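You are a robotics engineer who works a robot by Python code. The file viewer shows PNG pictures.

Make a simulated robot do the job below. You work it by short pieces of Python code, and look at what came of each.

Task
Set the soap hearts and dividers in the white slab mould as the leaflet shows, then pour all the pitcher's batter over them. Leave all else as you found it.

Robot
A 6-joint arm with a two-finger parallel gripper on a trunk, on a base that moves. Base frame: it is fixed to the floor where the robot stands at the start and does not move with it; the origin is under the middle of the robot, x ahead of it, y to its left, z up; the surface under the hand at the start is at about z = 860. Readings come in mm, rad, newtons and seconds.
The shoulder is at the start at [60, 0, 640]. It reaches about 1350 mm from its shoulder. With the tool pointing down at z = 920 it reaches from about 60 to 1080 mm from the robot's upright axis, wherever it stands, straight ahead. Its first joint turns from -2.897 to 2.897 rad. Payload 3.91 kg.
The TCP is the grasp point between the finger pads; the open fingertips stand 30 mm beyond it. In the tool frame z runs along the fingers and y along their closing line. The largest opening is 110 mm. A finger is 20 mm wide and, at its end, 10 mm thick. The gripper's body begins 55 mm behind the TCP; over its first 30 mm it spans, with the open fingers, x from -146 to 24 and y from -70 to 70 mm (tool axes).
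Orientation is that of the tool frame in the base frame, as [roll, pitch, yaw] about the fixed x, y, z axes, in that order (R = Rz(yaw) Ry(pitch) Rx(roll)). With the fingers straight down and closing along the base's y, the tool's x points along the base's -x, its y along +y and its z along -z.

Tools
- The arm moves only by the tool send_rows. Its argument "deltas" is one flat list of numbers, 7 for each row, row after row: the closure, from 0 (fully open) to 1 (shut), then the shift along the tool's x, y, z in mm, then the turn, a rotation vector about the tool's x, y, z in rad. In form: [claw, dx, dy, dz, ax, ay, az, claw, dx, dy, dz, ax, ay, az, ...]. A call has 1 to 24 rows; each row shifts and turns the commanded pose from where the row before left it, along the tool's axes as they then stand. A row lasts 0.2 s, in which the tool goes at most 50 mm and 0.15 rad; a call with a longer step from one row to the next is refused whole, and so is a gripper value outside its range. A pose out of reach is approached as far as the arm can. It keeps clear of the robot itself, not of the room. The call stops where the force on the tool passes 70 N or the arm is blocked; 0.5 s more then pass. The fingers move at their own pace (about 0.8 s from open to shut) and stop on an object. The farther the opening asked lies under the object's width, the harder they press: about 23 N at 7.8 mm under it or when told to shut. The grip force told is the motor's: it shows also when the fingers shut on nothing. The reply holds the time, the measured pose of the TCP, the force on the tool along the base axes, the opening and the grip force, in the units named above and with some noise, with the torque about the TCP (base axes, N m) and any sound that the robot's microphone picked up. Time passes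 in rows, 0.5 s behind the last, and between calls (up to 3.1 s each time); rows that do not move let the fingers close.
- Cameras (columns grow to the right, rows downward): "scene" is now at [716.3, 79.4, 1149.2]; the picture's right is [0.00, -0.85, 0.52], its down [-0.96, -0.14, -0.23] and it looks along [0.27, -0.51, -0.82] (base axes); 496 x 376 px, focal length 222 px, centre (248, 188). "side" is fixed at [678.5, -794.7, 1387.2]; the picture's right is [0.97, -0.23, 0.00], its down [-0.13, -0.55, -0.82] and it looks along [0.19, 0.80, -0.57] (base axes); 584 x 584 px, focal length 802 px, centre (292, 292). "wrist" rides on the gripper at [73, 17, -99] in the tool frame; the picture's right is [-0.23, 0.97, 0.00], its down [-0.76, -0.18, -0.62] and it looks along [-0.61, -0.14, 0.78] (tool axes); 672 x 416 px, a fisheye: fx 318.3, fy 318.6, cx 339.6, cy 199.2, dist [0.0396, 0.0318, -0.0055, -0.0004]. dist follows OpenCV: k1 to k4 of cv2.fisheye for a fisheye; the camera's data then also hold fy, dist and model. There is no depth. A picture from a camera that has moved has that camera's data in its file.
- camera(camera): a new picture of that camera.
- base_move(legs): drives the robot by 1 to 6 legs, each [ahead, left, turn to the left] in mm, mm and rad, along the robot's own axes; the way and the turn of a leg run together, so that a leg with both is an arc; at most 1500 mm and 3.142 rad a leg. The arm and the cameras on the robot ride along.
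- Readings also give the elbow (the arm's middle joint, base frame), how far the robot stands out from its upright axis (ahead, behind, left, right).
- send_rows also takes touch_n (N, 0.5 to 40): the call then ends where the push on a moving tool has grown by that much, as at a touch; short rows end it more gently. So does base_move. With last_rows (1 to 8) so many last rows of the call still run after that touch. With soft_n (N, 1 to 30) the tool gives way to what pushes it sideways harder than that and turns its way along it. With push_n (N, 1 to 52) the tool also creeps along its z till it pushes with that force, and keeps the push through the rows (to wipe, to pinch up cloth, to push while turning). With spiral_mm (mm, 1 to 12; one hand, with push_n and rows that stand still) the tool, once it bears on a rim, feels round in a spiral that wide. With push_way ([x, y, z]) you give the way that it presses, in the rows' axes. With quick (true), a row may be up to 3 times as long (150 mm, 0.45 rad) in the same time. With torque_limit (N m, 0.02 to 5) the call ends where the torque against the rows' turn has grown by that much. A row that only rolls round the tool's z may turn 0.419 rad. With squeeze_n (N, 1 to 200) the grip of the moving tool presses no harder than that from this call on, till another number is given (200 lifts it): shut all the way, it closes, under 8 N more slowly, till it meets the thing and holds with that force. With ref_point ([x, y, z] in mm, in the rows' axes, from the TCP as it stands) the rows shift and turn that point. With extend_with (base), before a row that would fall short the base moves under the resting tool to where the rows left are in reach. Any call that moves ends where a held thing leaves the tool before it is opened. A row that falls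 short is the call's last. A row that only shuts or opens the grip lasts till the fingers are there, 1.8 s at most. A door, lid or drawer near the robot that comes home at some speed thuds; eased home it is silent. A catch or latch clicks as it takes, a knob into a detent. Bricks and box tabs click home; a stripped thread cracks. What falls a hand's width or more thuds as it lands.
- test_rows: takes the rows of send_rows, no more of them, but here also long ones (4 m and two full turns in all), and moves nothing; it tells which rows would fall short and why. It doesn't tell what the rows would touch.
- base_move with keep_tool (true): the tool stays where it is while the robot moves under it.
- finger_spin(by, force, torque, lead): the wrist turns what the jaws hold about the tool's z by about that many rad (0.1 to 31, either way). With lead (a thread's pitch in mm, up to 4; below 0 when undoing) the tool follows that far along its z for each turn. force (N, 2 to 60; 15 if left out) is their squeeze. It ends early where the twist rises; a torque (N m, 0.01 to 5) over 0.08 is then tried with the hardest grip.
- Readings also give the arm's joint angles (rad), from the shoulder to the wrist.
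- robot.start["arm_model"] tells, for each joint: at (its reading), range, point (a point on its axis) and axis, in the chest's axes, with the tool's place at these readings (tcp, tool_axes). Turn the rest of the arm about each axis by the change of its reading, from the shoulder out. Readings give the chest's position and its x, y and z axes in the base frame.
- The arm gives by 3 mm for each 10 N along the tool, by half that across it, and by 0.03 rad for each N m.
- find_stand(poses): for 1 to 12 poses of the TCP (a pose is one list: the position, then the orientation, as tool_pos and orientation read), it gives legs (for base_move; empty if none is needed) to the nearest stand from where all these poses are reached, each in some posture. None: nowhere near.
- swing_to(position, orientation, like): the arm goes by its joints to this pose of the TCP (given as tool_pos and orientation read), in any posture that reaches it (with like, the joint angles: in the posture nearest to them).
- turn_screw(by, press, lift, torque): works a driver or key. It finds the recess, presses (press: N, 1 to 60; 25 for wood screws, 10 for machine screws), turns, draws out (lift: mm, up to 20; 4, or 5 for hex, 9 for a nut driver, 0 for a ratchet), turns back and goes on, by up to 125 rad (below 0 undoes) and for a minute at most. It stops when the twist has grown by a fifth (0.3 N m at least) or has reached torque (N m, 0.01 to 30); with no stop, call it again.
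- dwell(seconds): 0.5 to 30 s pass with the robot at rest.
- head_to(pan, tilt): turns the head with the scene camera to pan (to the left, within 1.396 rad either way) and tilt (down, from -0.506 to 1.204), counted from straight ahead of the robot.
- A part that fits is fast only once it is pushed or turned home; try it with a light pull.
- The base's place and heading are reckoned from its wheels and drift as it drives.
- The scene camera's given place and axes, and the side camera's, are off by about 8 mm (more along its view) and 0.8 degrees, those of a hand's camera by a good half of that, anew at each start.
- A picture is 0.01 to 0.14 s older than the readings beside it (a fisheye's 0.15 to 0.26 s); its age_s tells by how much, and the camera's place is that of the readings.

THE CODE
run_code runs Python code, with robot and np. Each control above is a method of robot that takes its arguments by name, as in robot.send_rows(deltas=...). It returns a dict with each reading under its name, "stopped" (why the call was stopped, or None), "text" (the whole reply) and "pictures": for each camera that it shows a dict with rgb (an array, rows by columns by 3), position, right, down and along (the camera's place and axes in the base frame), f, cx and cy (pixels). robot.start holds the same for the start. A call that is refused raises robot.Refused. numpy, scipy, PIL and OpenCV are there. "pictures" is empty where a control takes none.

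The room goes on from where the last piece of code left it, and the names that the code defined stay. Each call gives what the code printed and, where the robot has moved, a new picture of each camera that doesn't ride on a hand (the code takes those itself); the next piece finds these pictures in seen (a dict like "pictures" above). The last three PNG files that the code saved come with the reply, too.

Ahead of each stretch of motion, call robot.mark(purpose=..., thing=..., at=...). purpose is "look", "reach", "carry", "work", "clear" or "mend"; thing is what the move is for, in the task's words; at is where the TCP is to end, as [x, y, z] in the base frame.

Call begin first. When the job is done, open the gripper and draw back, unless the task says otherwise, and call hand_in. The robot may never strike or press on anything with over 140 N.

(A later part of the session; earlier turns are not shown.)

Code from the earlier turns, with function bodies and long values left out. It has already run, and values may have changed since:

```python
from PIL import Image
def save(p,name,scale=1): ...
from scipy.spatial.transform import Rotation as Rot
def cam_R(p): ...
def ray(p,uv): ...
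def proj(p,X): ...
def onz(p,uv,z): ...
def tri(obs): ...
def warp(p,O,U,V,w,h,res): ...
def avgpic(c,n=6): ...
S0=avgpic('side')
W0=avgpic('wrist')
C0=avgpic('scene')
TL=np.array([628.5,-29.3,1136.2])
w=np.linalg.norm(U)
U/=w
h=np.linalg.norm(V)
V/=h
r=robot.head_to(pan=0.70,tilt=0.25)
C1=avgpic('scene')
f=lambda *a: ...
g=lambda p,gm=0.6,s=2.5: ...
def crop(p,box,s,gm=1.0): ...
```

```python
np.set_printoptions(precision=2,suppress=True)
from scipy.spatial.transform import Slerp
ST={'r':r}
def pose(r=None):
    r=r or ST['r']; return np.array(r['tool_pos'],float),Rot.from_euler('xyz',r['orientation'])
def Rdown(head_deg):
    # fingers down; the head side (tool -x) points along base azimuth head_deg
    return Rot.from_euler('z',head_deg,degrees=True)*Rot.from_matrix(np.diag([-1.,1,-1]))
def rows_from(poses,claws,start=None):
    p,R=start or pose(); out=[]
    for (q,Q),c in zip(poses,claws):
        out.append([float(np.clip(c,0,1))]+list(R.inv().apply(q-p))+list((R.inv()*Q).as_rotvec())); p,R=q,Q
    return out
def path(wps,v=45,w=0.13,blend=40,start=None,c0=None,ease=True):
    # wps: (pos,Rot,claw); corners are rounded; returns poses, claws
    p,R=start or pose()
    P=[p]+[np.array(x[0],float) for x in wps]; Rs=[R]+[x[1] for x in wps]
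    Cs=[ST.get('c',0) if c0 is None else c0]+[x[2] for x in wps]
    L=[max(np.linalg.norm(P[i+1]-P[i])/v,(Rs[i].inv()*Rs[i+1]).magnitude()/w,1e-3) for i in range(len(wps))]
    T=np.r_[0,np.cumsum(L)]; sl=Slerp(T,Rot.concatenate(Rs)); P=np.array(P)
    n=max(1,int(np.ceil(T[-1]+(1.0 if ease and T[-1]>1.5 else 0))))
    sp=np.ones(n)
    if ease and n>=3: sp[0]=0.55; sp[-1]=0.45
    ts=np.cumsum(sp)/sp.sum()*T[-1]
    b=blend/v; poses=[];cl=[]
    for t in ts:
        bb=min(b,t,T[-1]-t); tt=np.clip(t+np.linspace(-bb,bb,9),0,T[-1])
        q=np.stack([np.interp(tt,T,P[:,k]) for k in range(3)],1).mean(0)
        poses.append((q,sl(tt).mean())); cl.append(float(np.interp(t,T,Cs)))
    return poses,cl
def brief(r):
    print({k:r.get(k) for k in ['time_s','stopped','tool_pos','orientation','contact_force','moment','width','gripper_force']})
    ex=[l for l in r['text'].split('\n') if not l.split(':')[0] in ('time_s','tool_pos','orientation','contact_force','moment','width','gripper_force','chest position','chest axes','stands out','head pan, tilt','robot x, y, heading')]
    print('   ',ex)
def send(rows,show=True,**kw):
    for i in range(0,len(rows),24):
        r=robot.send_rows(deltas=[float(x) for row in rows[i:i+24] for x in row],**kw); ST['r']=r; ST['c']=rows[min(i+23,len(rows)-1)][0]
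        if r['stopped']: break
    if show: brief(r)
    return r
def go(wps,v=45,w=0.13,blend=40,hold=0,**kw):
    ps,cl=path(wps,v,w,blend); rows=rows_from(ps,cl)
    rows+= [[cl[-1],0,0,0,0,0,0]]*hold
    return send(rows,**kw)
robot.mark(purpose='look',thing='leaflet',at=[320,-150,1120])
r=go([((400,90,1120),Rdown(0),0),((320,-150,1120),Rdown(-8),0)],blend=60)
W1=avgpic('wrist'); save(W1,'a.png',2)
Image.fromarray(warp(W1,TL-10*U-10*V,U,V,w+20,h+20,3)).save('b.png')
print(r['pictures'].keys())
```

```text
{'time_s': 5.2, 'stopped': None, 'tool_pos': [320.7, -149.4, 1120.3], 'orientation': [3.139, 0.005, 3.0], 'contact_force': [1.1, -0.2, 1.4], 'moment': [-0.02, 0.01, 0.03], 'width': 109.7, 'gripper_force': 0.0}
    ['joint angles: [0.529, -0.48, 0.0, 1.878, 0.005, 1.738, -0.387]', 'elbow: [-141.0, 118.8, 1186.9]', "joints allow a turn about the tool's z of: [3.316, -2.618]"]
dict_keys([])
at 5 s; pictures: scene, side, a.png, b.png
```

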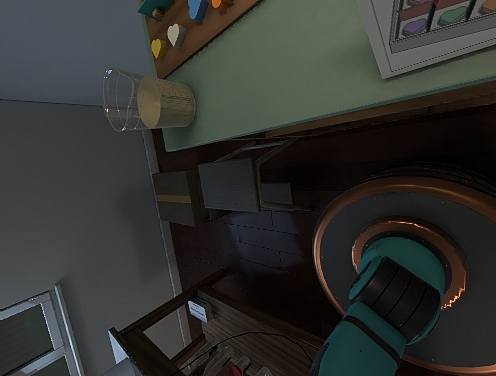

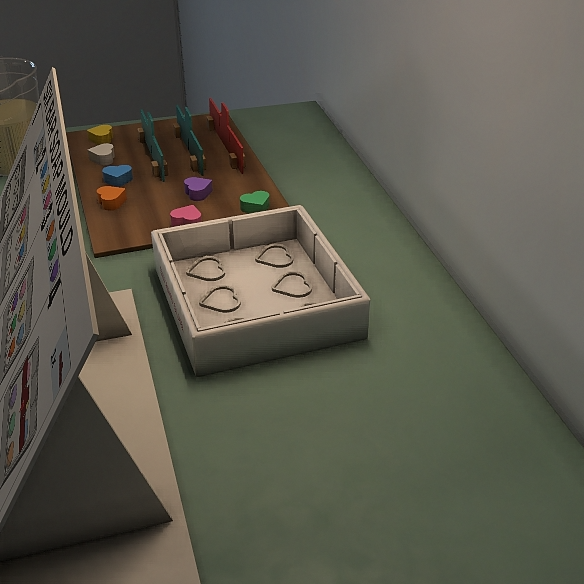

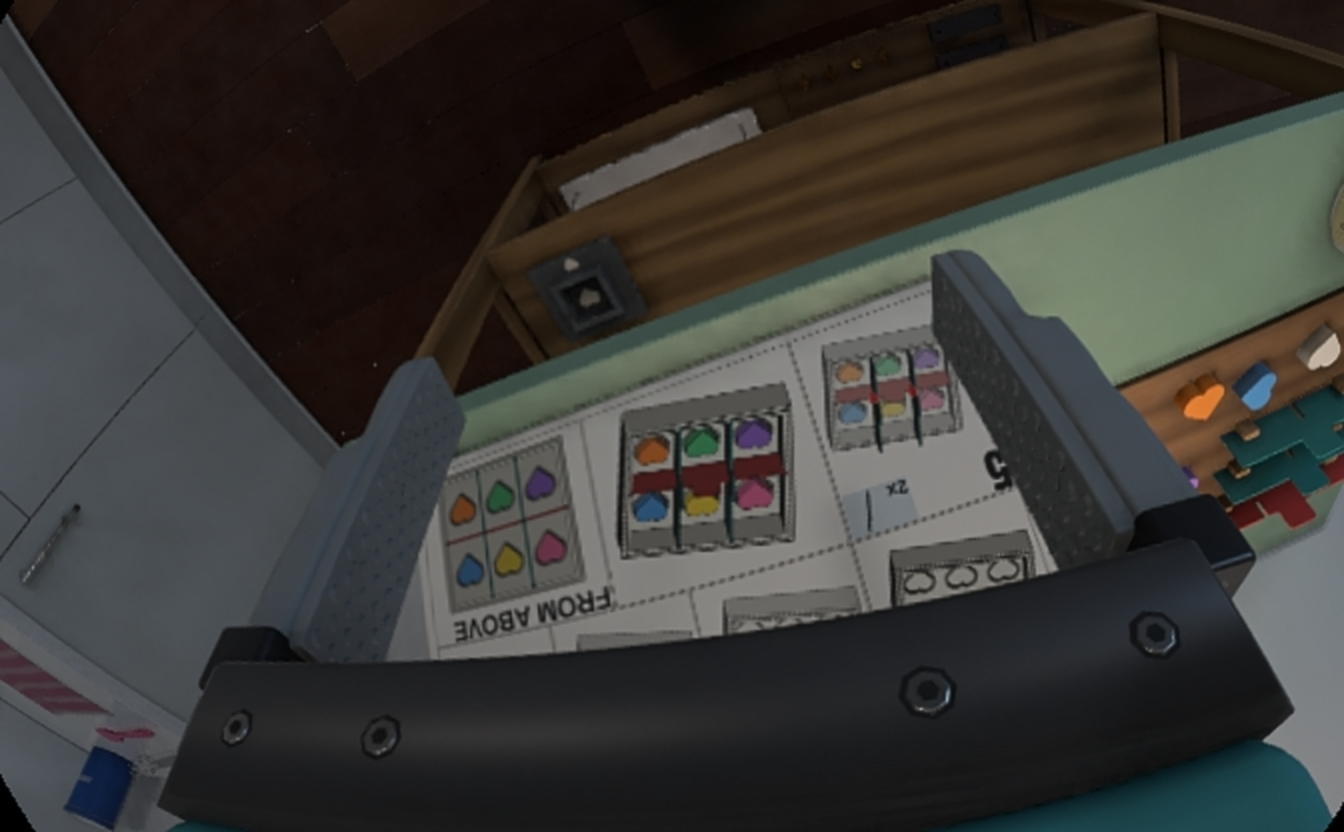

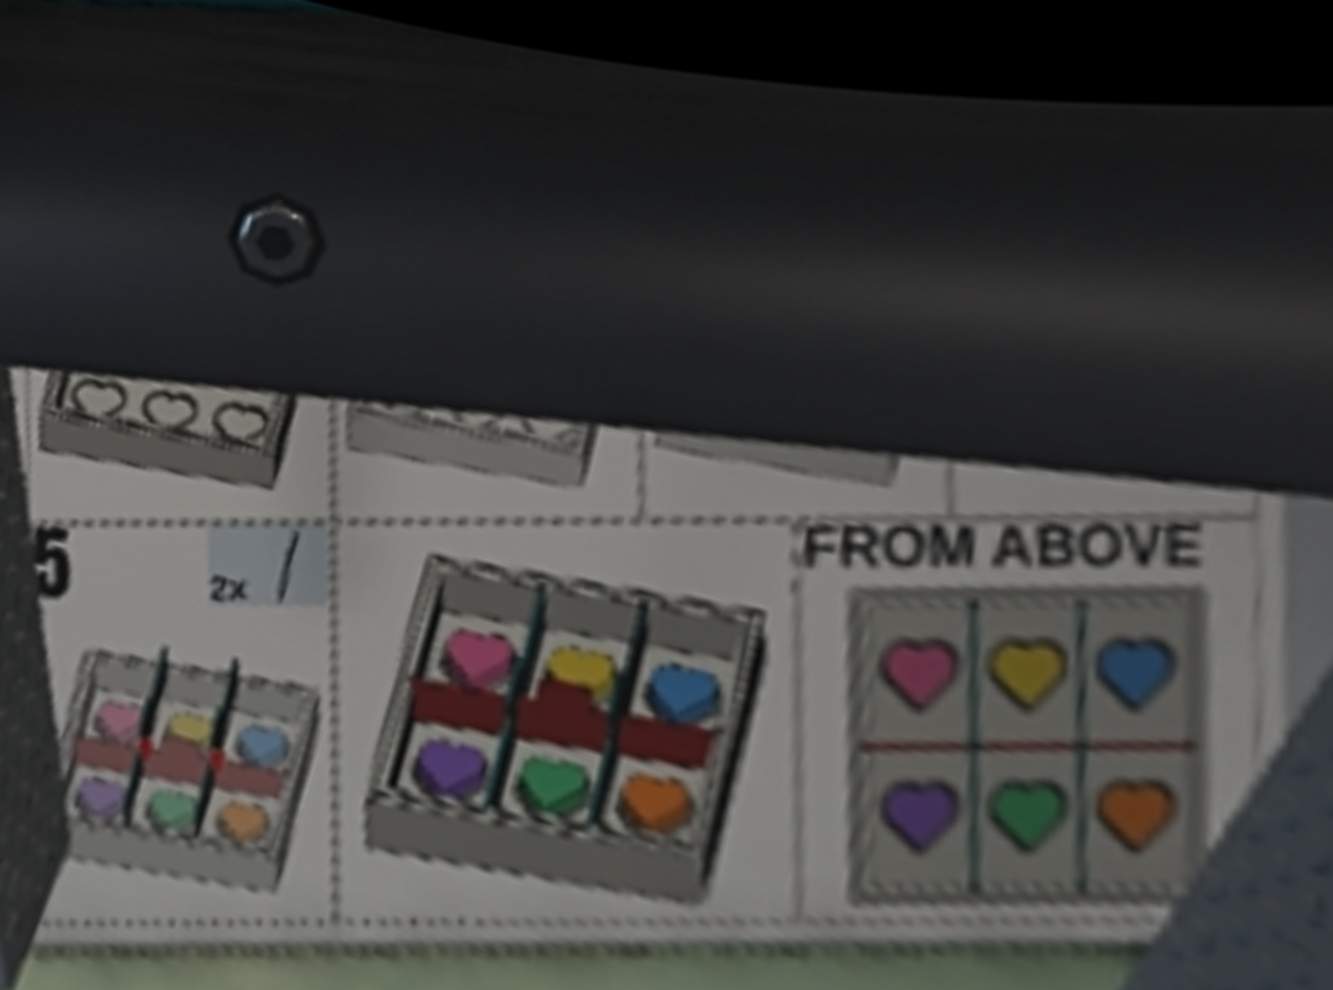

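```python
C2=avgpic('scene',10); print({k:v for k,v in C2.items() if k!='rgb'})
crop(C2,(90,50,350,300),4.5,0.5).save('a.png')
g(C2,0.5).save('b.png')
Image.fromarray(((warp(W1,TL+120*U+160*V,U,V,160,140,7)/255.)**0.6*255).astype(np.uint8)).save('c.png')
```

```text
{'position': array([ 412.7,  -96.4, 1171.8]), 'right': array([-0.1 , -0.76, -0.65]), 'down': array([-0.98, -0.02,  0.18]), 'along': array([-0.15,  0.65, -0.74]), 'f': 221.9, 'cx': 248.0, 'cy': 188.0, 'age_s': 0.038}
at 5 s; pictures: a.png, b.png, c.png
```

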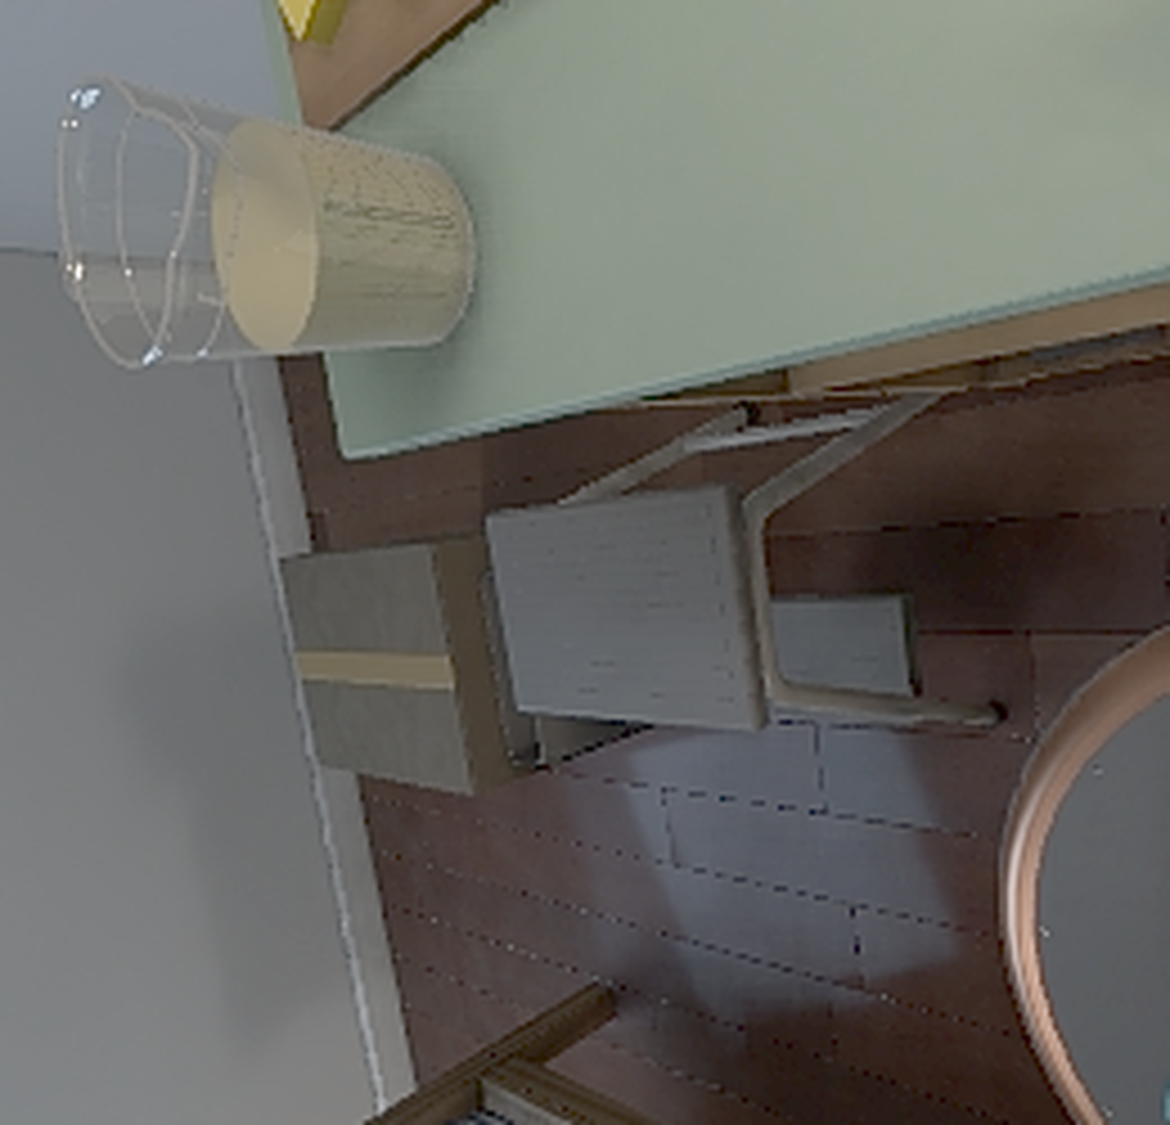

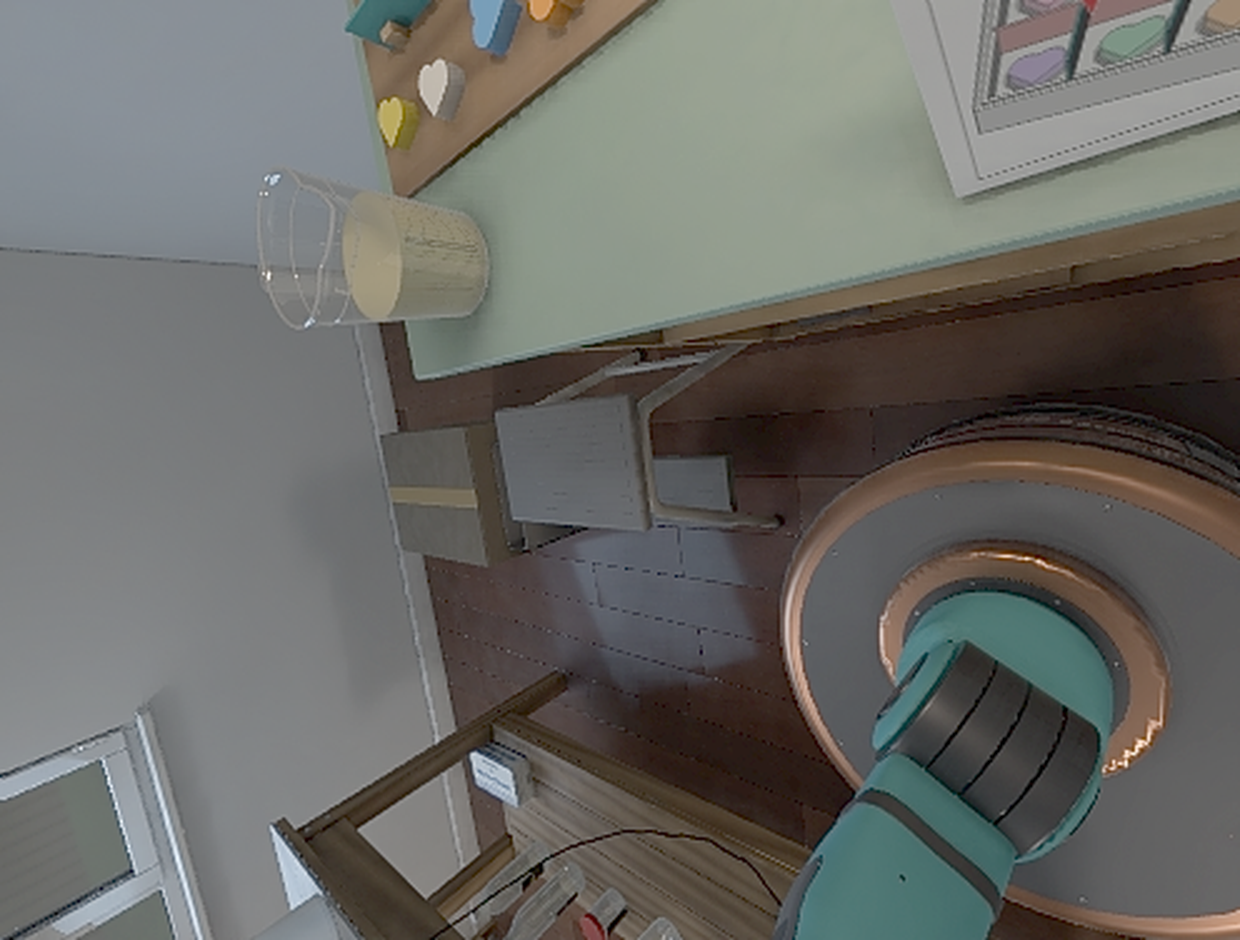

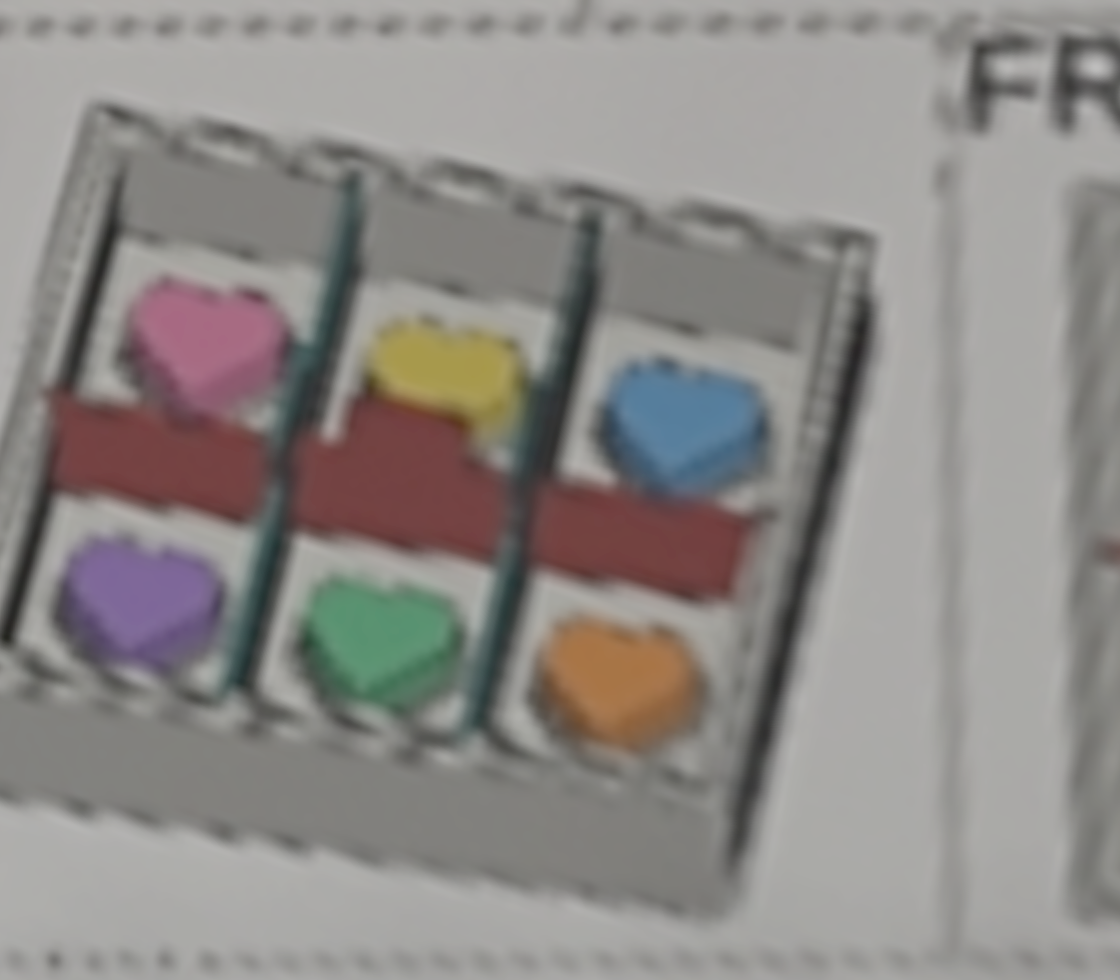

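```python
h_=lambda *a:[(90+x/4.5,50+y/4.5) for x,y in a]
print('stool feet',onz(C2,h_((1000,715),(745,410),(975,380)),0))
for z in (400,450,500): print('stool top',z,onz(C2,h_((488,518),(728,487),(762,728),(517,708)),z).round().tolist())
print('box foot',onz(C2,h_((545,765),(650,730)),0))
print('bench leg',onz(C2,h_((612,995)),0))
print('table corner',onz(C2,h_((342,458),(1165,268)),862))
print('base rim',onz(C2,f((783,620),(1050,405)),250),onz(C2,f((783,620),(1050,405)),150))
print('wall',onz(C2,h_((310,520),(410,1060)),0))
```

```text
stool feet [[ 59.34 460.43   0.  ]
 [489.11 827.31   0.  ]
 [483.36 465.57   0.  ]]
stool top 400 [[379.0, 937.0, 400.0], [391.0, 543.0, 400.0], [144.0, 530.0, 400.0], [133.0, 931.0, 400.0]]
stool top 450 [[381.0, 870.0, 450.0], [393.0, 502.0, 450.0], [162.0, 490.0, 450.0], [152.0, 865.0, 450.0]]
stool top 500 [[383.0, 803.0, 500.0], [394.0, 460.0, 500.0], [179.0, 449.0, 500.0], [170.0, 798.0, 500.0]]
box foot [[-119.82 1401.38    0.  ]
 [ -21.54 1102.65    0.  ]]
bench leg [[-568.29 1292.      0.  ]]
table corner [[440.26 448.31 862.  ]
 [454.38  -7.11 862.  ]]
base rim [[-56.21 349.05 250.  ]
 [326.62 -45.54 250.  ]] [[-107.08  397.38  150.  ]
 [ 317.29  -40.02  150.  ]]
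wall [[ 388.67 2149.76    0.  ]
 [-975.81 2098.07    0.  ]]
at 5 s; pictures: none, as the robot has not moved
```

```python
from PIL import ImageDraw
def zoom(p,box,s,gm=0.7,grid=10,pts=None,curves=None):
    im=crop(p,box,s,gm); d=ImageDraw.Draw(im)
    if grid:
        for x in range(int(np.ceil(box[0]/grid))*grid,box[2],grid):
            X=(x-box[0]+0.5)*s; d.line([(X,0),(X,6)],fill=(255,255,0)); 
            if x%(2*grid)==0: d.text((X-8,8),str(x),fill=(255,255,0))
        for y in range(int(np.ceil(box[1]/grid))*grid,box[3],grid):
            Y=(y-box[1]+0.5)*s; d.line([(0,Y),(6,Y)],fill=(255,255,0)); 
            if y%(2*grid)==0: d.text((8,Y-5),str(y),fill=(255,255,0))
    T=lambda uv:[((u-box[0]+0.5)*s,(v-box[1]+0.5)*s) for u,v in uv]
    if pts is not None:
        for X,Y in T(pts): d.ellipse([X-1.5,Y-1.5,X+1.5,Y+1.5],fill=(255,0,0))
    for i,c in enumerate(curves or []):
        d.line(T(c),fill=[(255,0,0),(0,255,255),(0,255,0),(255,0,255)][i%4] if False else (255,0,0),width=1)
    return im
Image.fromarray(warp(C0,(930,160,890),(0,-1,0),(-1,0,0),380,260,3)).save('a.png')
Image.fromarray(warp(C1,(760,440,890),(0,-1,0),(-1,0,0),300,160,4)).save('b.png')
zoom(C0,(150,85,340,290),5).save('c.png')
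```

```text
at 5 s; pictures: a.png, b.png, c.png
```

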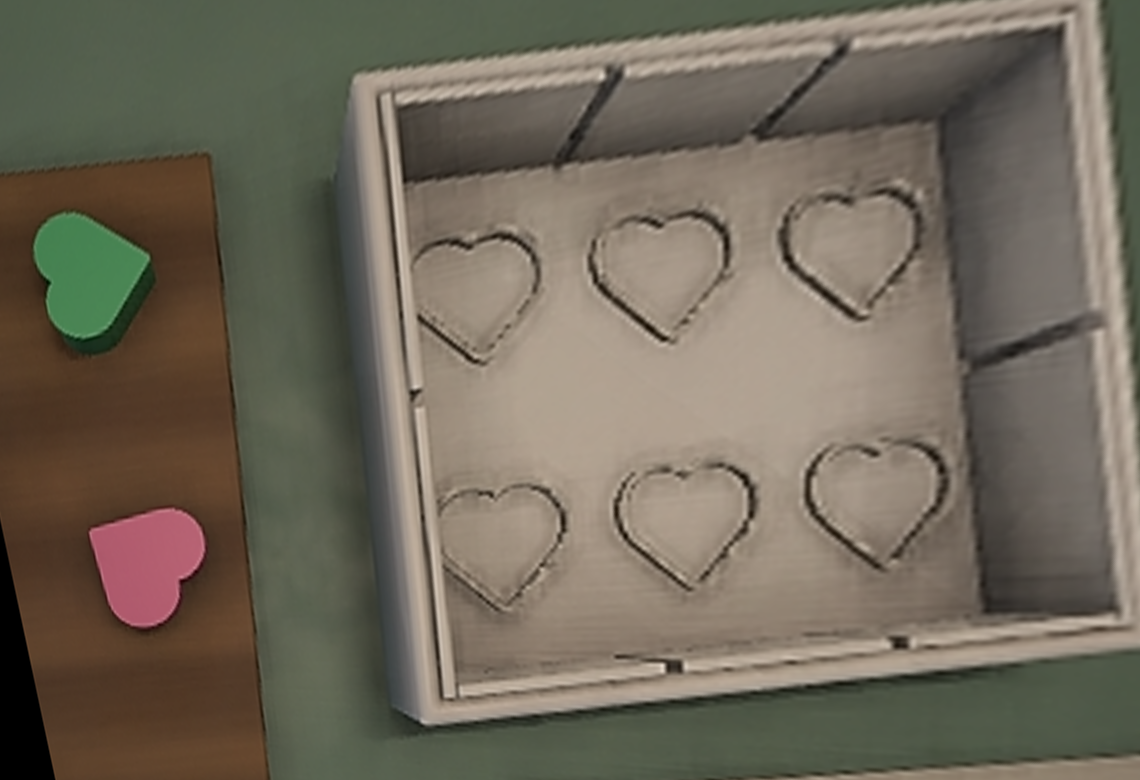

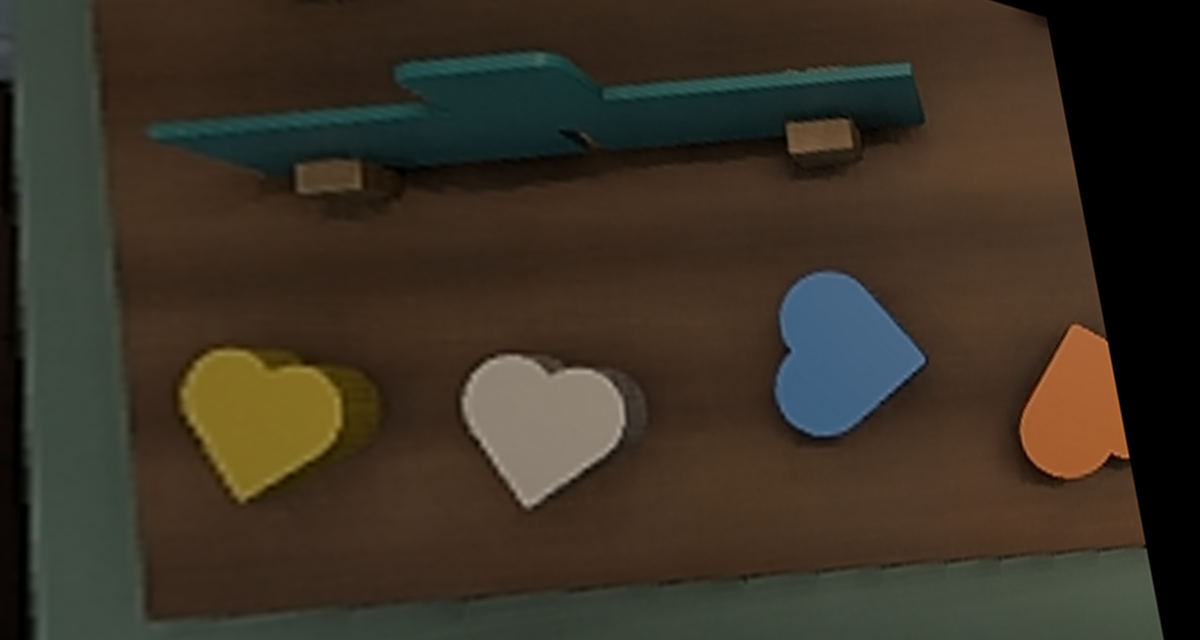

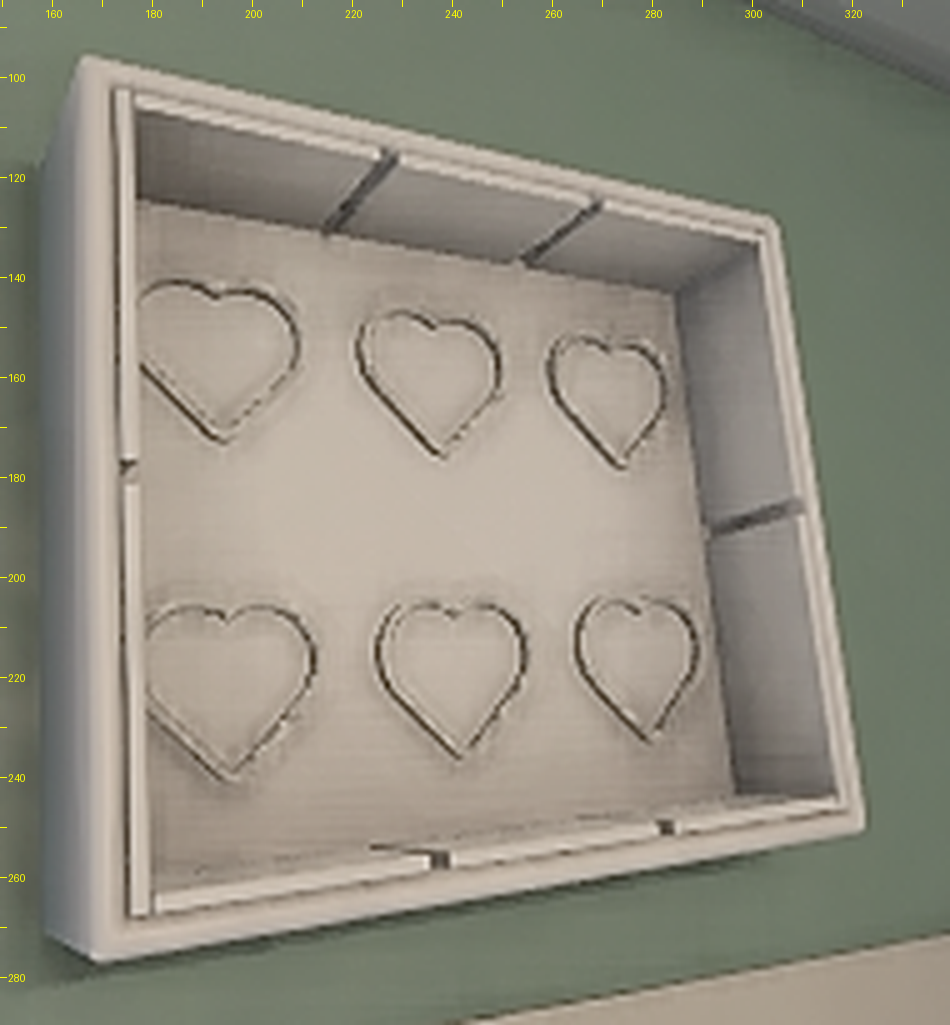

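```python
from scipy.optimize import least_squares
from scipy.ndimage import map_coordinates, gaussian_filter
NOMW_P=np.array([73,17,-99.])
def tag(p,kind,r=None):
    p['kind']=kind; return p
for p_,k_ in [(S0,'side'),(W0,'wrist'),(W1,'wrist'),(C0,'scene'),(C1,'scene'),(C2,'scene')]: p_['kind']=k_
p0,R0=pose(robot.start); p1,R1=pose()
for p_,(pp,RR) in ((W0,(p0,R0)),(W1,(p1,R1))):
    print(RR.inv().apply(p_['position']-pp), (RR.inv().as_matrix()@cam_R(p_)).T.round(4).tolist())
WT=dict(W1); WT['position']=R1.inv().apply(W1['position']-p1); M=R1.inv().as_matrix()@cam_R(W1); WT['right'],WT['down'],WT['along']=M.T
cur=[]
for s in (1,-1):
    cur.append(proj(WT,[(10,s*54.85,z) for z in np.linspace(-55,30,10)]+[(-10,s*54.85,z) for z in np.linspace(30,-55,10)]))
    cur.append(proj(WT,[(10,s*54.85,30),(10,s*64.85,30),(10,s*64.85,0)]))
zoom(W0,(440,110,640,310),5,0.55,curves=cur).save('a.png')
zoom(W0,(90,160,260,350),5,0.55,curves=cur).save('b.png')
```

```text
[ 73.09  17.   -97.94] [[-0.2276, 0.9738, 0.002], [-0.761, -0.1766, -0.624], [-0.6073, -0.1435, 0.7814]]
[ 74.39  14.63 -98.64] [[-0.2263, 0.974, -0.0015], [-0.7616, -0.178, -0.6232], [-0.6072, -0.1398, 0.7822]]
at 5 s; pictures: a.png, b.png
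```

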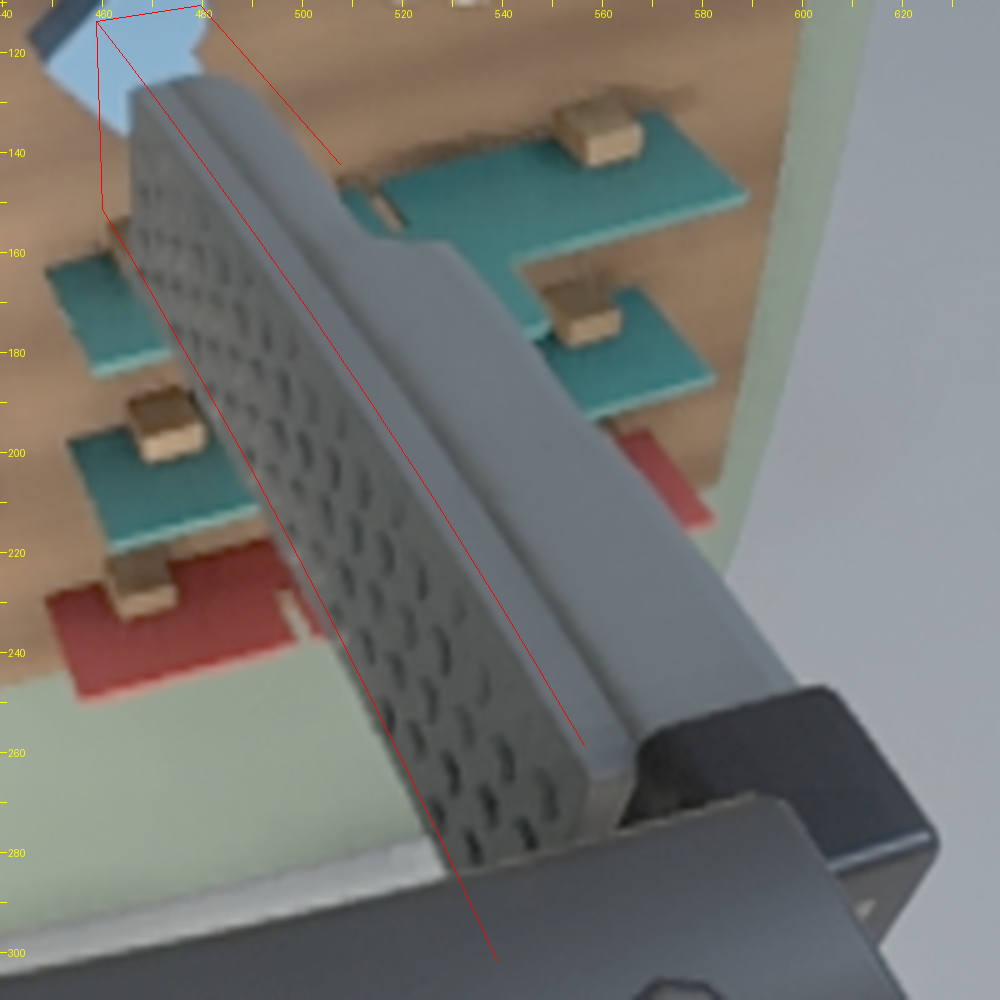

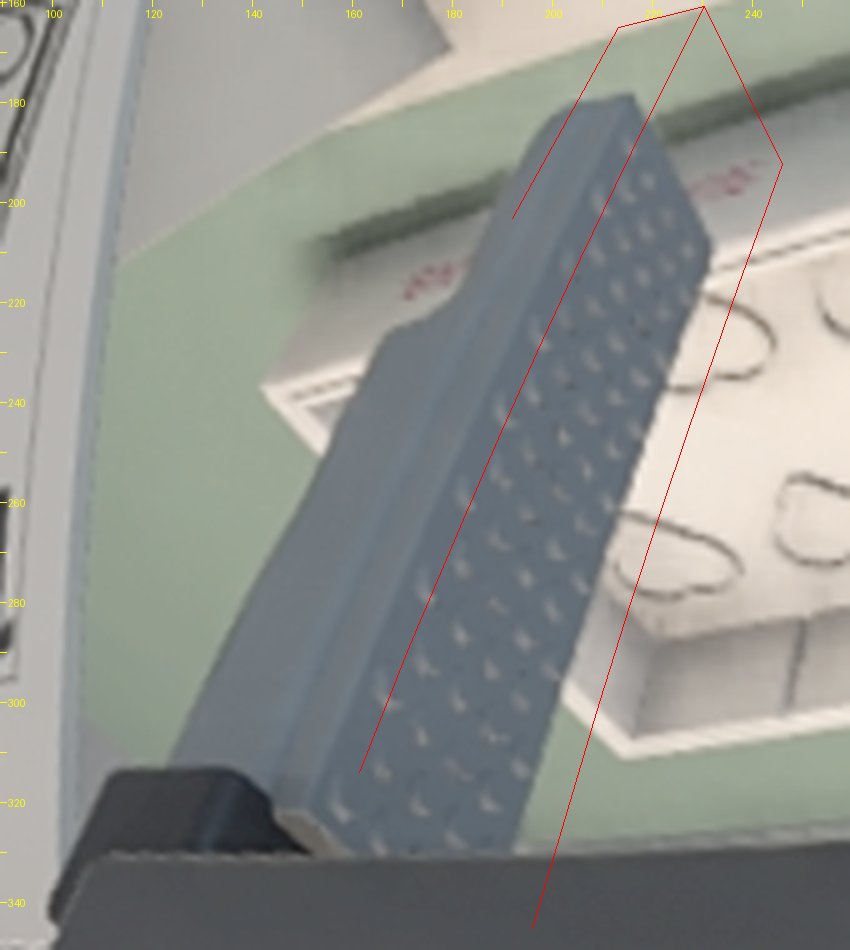

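```python
print(robot.camera(camera='wrist').keys())
PICS={'S0':S0,'W0':W0,'W1':W1,'C0':C0,'C1':C1,'C2':C2}
def corr(p,e):
    q=dict(p); R=cam_R(p); u_,s_,vt=np.linalg.svd(R); R=u_@vt
    q['position']=p['position']+R@e[:3]; R2=R@Rot.from_rotvec(e[3:6]).as_matrix(); q['right'],q['down'],q['along']=R2.T; return q
a2=lambda x,y:(x/2-.5,y/2-.5); a25=lambda x,y:(x/2.5-.5,y/2.5-.5); a4=lambda x,y:(x/4-.5,y/4-.5)
c5=lambda x,y:(150+x/5-.5,85+y/5-.5); w5=lambda x,y:(440+x/5-.5,110+y/5-.5); c45=lambda x,y:(90+x/4.5-.5,50+y/4.5-.5)
OBS={
'mFL':{'S0':a2(303,463),'W0':a2(543,397),'C0':c5(92,961)},
'mBL':{'S0':a2(600,410),'W0':a2(659,583),'C0':c5(82,55)},
'mBR':{'S0':a2(739,599),'W0':a2(432,622),'C0':c5(777,218)},
'mFR':{'S0':a2(387,673),'W0':a2(286,475),'C0':c5(866,829)},
'bFR':{'S0':a2(189,509),'W0':a2(584,229),'C0':a2(213,710)},
'bBR':{'W0':a2(717,532),'C0':a2(240,201)},
'bFL':{'W0':a2(1212,79),'C1':a25(629,431),'C2':c45(325,128)},
'foot':{'S0':a2(263,578),'W0':a2(477,317),'C0':a2(386,598)},
'lTL':{'S0':a4(212,268),'W0':a2(198,697)},
'lBL':{'W0':a2(322,10),'C2':a25(959,197)},
'tipY':{'S0':a4(349,521),'W0':(500+523/6-.5,440/6-.5),'C1':a25(661,385),'C2':c45(302,40)},
'tipW':{'S0':a4(350,598),'W0':(500+197/6-.5,469/6-.5),'C1':a25(781,397),'C2':a25(440,118)},
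'tipB':{'S0':a4(472,708),'W0':a2(893,238),'C1':a25(1052,314)},
'tipO':{'S0':a4(503,752),'W0':a2(835,275),'C1':a25(1205,281),'W1':a2(1209,422)},
'tipG':{'S0':a4(1044,818),'W0':a2(732,506),'C0':a2(187,246)},
'tipP':{'S0':a4(773,820),'W0':a2(741,411),'C0':a2(91,410)},
'tipV':{'S0':a4(851,719),'W0':a2(843,435)},
't1L':{'S0':a4(567,438),'W0':w5(747,197),'C1':a25(630,211),'C2':a25(346,29)},
't1R':{'S0':a4(654,627),'C1':a25(1080,84),'W0':w5(92,377)},
't2L':{'S0':a4(709,422),'W0':w5(714,379),'C1':a25(622,88)},
't2R':{'S0':a4(809,603),'W0':w5(110,551)},
'rL':{'S0':a4(840,393),'W0':w5(713,522)},
'rR':{'S0':a4(970,591),'W0':w5(80,700)},
}
names=list(OBS); X0=np.array([tri([(PICS[k],uv) for k,uv in OBS[n].items()])[0] for n in names])
KI={'side':0,'scene':1,'wrist':2}
SIG=np.array([[6,6,10,.012,.012,.012],[6,6,10,.012,.012,.012],[3.5,3.5,6,.007,.007,.007]])
def res(x):
    E=x[:18].reshape(3,6)*SIG; X=x[18:].reshape(-1,3); Q={k:corr(p,E[KI[p['kind']]]) for k,p in PICS.items()}
    o=[x[:18]]
    for n,Xi in zip(names,X):
        for k,uv in OBS[n].items(): o.append((proj(Q[k],Xi)[0]-uv)/0.6)
    return np.concatenate(o)
s=least_squares(res,np.r_[np.zeros(18),X0.ravel()],loss='soft_l1')
E=s.x[:18].reshape(3,6)*SIG; print(E[:,:3],np.degrees(E[:,3:])); X=s.x[18:].reshape(-1,3)
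Q={k:corr(p,E[KI[p['kind']]]) for k,p in PICS.items()}
for n,Xi in zip(names,X): print(n,Xi.round(1),{k:(proj(Q[k],Xi)[0]-uv).round(1).tolist() for k,uv in OBS[n].items()})
print('sd',np.sqrt(np.diag(np.linalg.inv(s.jac.T@s.jac)))[:18].reshape(3,6)*SIG*[1,1,1,57,57,57])
```

```text
dict_keys(['stopped', 'text', 'taken', 'pictures'])
[[-3.84 -8.72  2.48]
 [-1.45 -1.89 18.3 ]
 [ 0.95 -5.75  8.68]] [[-1.03 -0.17  0.01]
 [-0.86 -0.84 -0.37]
 [ 0.24  0.13  0.01]]
mFL [696.   23.3 913.4] {'S0': [-0.2, -0.5], 'W0': [-0.0, -1.0], 'C0': [0.2, -0.5]}
mBL [877.1  43.2 913.6] {'S0': [0.0, -0.1], 'W0': [0.4, -0.0], 'C0': [0.2, 0.1]}
mBR [ 900.8 -161.4  912.8] {'S0': [0.1, -0.1], 'W0': [-0.0, -0.2], 'C0': [0.0, 0.2]}
mFR [ 718.6 -181.4  913.4] {'S0': [0.1, -0.1], 'W0': [0.0, -0.3], 'C0': [0.2, -0.0]}
bFR [626.3  62.  867.1] {'S0': [0.1, 0.1], 'W0': [-1.3, 0.1], 'C0': [-0.6, -0.1]}
bBR [883.3  86.1 868.4] {'W0': [0.1, 0.0], 'C0': [0.1, 0.1]}
bFL [595.4 427.9 869.2] {'W0': [-0.0, 0.0], 'C1': [0.5, -0.3], 'C2': [-3.2, 2.2]}
foot [664.8 -17.1 864.5] {'S0': [-0.2, -0.0], 'W0': [0.3, -0.1], 'C0': [0.3, -0.1]}
lTL [ 622.8  -19.3 1127.9] {'S0': [-0.0, 0.0], 'W0': [0.0, 0.0]}
lBL [473.6 -29.2 867.5] {'W0': [0.0, -0.1], 'C2': [0.0, -0.0]}
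tipY [627.7 392.6 884.9] {'S0': [0.1, -0.3], 'W0': [0.0, -0.1], 'C1': [0.0, -0.0], 'C2': [0.4, -0.0]}
tipW [626.8 322.  884.2] {'S0': [0.3, 0.6], 'W0': [0.0, -0.2], 'C1': [-0.1, 0.4], 'C2': [-1.0, -0.4]}
tipB [664.3 224.6 882. ] {'S0': [-0.3, 2.1], 'W0': [1.1, 3.5], 'C1': [0.1, 0.3]}
tipO [673.8 189.3 886.3] {'S0': [0.2, -0.5], 'W0': [-0.3, 0.3], 'C1': [-0.2, 0.1], 'W1': [-0.6, -0.3]}
tipG [840.  103.9 885.2] {'S0': [-0.0, 0.4], 'W0': [-0.1, 1.1], 'C0': [-0.3, 0.1]}
tipP [755.4 124.6 884.5] {'S0': [0.1, 0.1], 'W0': [-0.0, 0.1], 'C0': [-0.1, 0.1]}
tipV [789.4 185.6 885.5] {'S0': [-0.2, 0.2], 'W0': [0.1, 0.3]}
t1L [713.2 396.2 908.2] {'S0': [0.3, -0.0], 'W0': [0.1, 0.3], 'C1': [-0.0, 0.5], 'C2': [0.2, -0.0]}
t1R [728.7 227.1 907.5] {'S0': [-0.4, -0.2], 'C1': [-0.1, -0.6], 'W0': [-0.4, -1.1]}
t2L [767.6 401.1 907.9] {'S0': [-0.0, -0.3], 'W0': [0.3, -0.3], 'C1': [0.4, -0.2]}
t2R [783.6 232.2 908.4] {'S0': [0.2, -0.4], 'W0': [-0.2, -0.4]}
rL [820.7 415.7 908.5] {'S0': [-0.0, 0.1], 'W0': [0.0, 0.0]}
rR [838.4 226.  908.5] {'S0': [-0.2, 0.4], 'W0': [0.2, 0.4]}
sd [[3.99 4.97 6.61 0.28 0.2  0.24]
 [1.84 3.56 0.91 0.18 0.28 0.11]
 [2.15 2.88 1.87 0.27 0.21 0.17]]
at 5 s; pictures: none, as the robot has not moved
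```

```python
C2q=Q['C2'];W1q=Q['W1'];S0q=Q['S0']
print('stool feet',onz(C2q,h_((1000,715),(745,410),(975,380)),0))
for z in (450,480): print('stool top',z,onz(C2q,h_((488,518),(728,487),(762,728),(517,708)),z).round().tolist())
print('table corner',onz(C2q,h_((342,458),(1165,268)),860), onz(W1q,[a2(470,403),a2(1340,108)],860))
for z in (100,150,200): print('low shelf',z,onz(W1q,[a2(535,157),a2(1000,8)],z).round().tolist())
for z in (400,450,500): print('mid shelf',z,onz(W1q,[a2(490,252),a2(1157,13)],z).round().tolist())
print('leaflet TR',onz(S0q,[a2(188,668),a2(197,668)],1128))
am=robot.start['arm_model']
def arm_pts(Wc,S):
    # elbow and forearm-axis start for wrist centre Wc and shoulder S (elbow up)
    d=np.array(Wc,float)-S; hh=np.hypot(*d[:2]); u=np.r_[d[:2]/hh,0]; D=np.linalg.norm(d)
    a=np.arccos(np.clip((595**2+D**2-549**2)/(2*595*D),-1,1))+np.arctan2(d[2],hh)
    El=S+595*(np.cos(a)*u+np.sin(a)*np.array([0,0,1.]))
    fw=(Wc-El)/549; n=np.cross(np.cross(fw,[0,0,1.]),fw); n/=np.linalg.norm(n)
    return El,El+46*n
LT=np.array([[623,-19,1128],[648,-440,1128]]); LB=np.array([474,-29,867.])
Lpts=np.r_[np.linspace(LT[0],LT[1],80),np.linspace(LT[0],LB,50),np.linspace(LT[0]+[5,0,-2],LT[1]+[5,0,-2],80)]
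def segdist(P,a,b):
    t=np.clip((P-a)@(b-a)/((b-a)@(b-a)),0,1); return np.linalg.norm(P-(a+t[:,None]*(b-a)),axis=1)
mc=np.array([798.1,-69.1]); my=np.radians(6.3); ex=np.array([np.cos(my),np.sin(my)]); ey=np.array([-ex[1],ex[0]])
for Sxy in [(150,190),(60,0)]:
  S=np.r_[Sxy,640.]
  for i in (1,-1):
    for j in (1,0,-1):
        c=mc+40*i*ex+62*j*ey; o=[]
        for t in np.radians([0,15,25,35,45]):
            Wc=np.r_[c+ey*235*np.sin(t),872+235*np.cos(t)]
            o.append(round(segdist(Lpts,arm_pts(Wc,S)[1],Wc).min()))
        print(Sxy,i,j,c.round(),o)
```

```text
stool feet [[ 43.6  488.59   0.  ]
 [468.86 862.73   0.  ]
 [467.08 497.25   0.  ]]
stool top 450 [[363.0, 900.0, 450.0], [379.0, 524.0, 450.0], [149.0, 511.0, 450.0], [132.0, 894.0, 450.0]]
stool top 480 [[365.0, 858.0, 480.0], [381.0, 498.0, 480.0], [160.0, 486.0, 480.0], [144.0, 853.0, 480.0]]
table corner [[430.65 463.31 860.  ]
 [449.05   8.69 860.  ]] [[ 457.12 -364.46  860.  ]
 [ 435.43  302.19  860.  ]]
low shelf 100 [[467.0, -477.0, 100.0], [481.0, 379.0, 100.0]]
low shelf 150 [[457.0, -461.0, 150.0], [471.0, 357.0, 150.0]]
low shelf 200 [[447.0, -445.0, 200.0], [460.0, 334.0, 200.0]]
mid shelf 400 [[505.0, -505.0, 400.0], [471.0, 479.0, 400.0]]
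mid shelf 450 [[489.0, -482.0, 450.0], [457.0, 442.0, 450.0]]
mid shelf 500 [[474.0, -458.0, 500.0], [444.0, 404.0, 500.0]]
leaflet TR [[ 648.53 -438.32 1128.  ]
 [ 650.86 -438.86 1128.  ]]
(150, 190) 1 1 [831.  -3.] [78, 116, 141, 166, 189]
(150, 190) 1 0 [838. -65.] [47, 75, 98, 121, 144]
(150, 190) 1 -1 [ 845. -126.] [37, 43, 58, 78, 100]
(150, 190) -1 1 [752. -12.] [49, 93, 124, 154, 181]
(150, 190) -1 0 [758. -73.] [22, 46, 74, 104, 132]
(150, 190) -1 -1 [ 765. -135.] [23, 17, 28, 56, 84]
(60, 0) 1 1 [831.  -3.] [33, 65, 91, 115, 136]
(60, 0) 1 0 [838. -65.] [28, 28, 46, 70, 92]
(60, 0) 1 -1 [ 845. -126.] [27, 23, 15, 25, 48]
(60, 0) -1 1 [752. -12.] [18, 60, 90, 118, 141]
(60, 0) -1 0 [758. -73.] [16, 13, 40, 68, 93]
(60, 0) -1 -1 [ 765. -135.] [17, 10, 0, 19, 44]
at 5 s; pictures: none, as the robot has not moved
```

```python
robot.mark(purpose='reach',thing='pink soap heart',at=[389,380,1120])
r=robot.base_move(legs=[[194,68,1.135]]); ST['r']=r; print(r['text'])
r=robot.head_to(pan=-0.55,tilt=0.0); ST['r']=r; brief(r)
C3=tag(avgpic('scene',8),'scene'); W2=tag(avgpic('wrist'),'wrist')
g(C3,0.6).save('a.png'); save(W2,'b.png',2)
```

```text
time_s: 8.5
tool_pos: [400.8, 360.6, 1120.6]
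orientation: [-3.141, 0.005, -2.203]
contact_force: [-0.4, 0.6, -0.9]
moment: [0.0, 0.01, 0.0]
width: 109.7
gripper_force: 0.1
joint angles: [0.525, -0.478, 0.0, 1.878, 0.002, 1.74, -0.384]
elbow: [-49.6, 78.9, 1186.0]
robot x, y, heading: [121.9, 150.3, 1.085]
stands out: [443.0, 305.0, 305.0, 305.0]
chest position: [147.1, 201.4, 640.3]
chest axes: [[0.4706, 0.8823, -0.0006], [-0.8823, 0.4706, -0.0001], [0.0002, 0.0006, 1.0]]
head pan, tilt: [0.7, 0.25]
{'time_s': 10.3, 'stopped': None, 'tool_pos': [401.0, 360.5, 1120.5], 'orientation': [3.141, 0.005, -2.203], 'contact_force': [-0.2, 0.9, 0.8], 'moment': [0.03, -0.04, 0.05], 'width': 109.7, 'gripper_force': 0.1}
    ['joint angles: [0.525, -0.478, 0.0, 1.878, 0.002, 1.74, -0.384]', 'elbow: [-49.6, 78.9, 1186.0]']
at 10 s; pictures: scene, side, a.png, b.png
```

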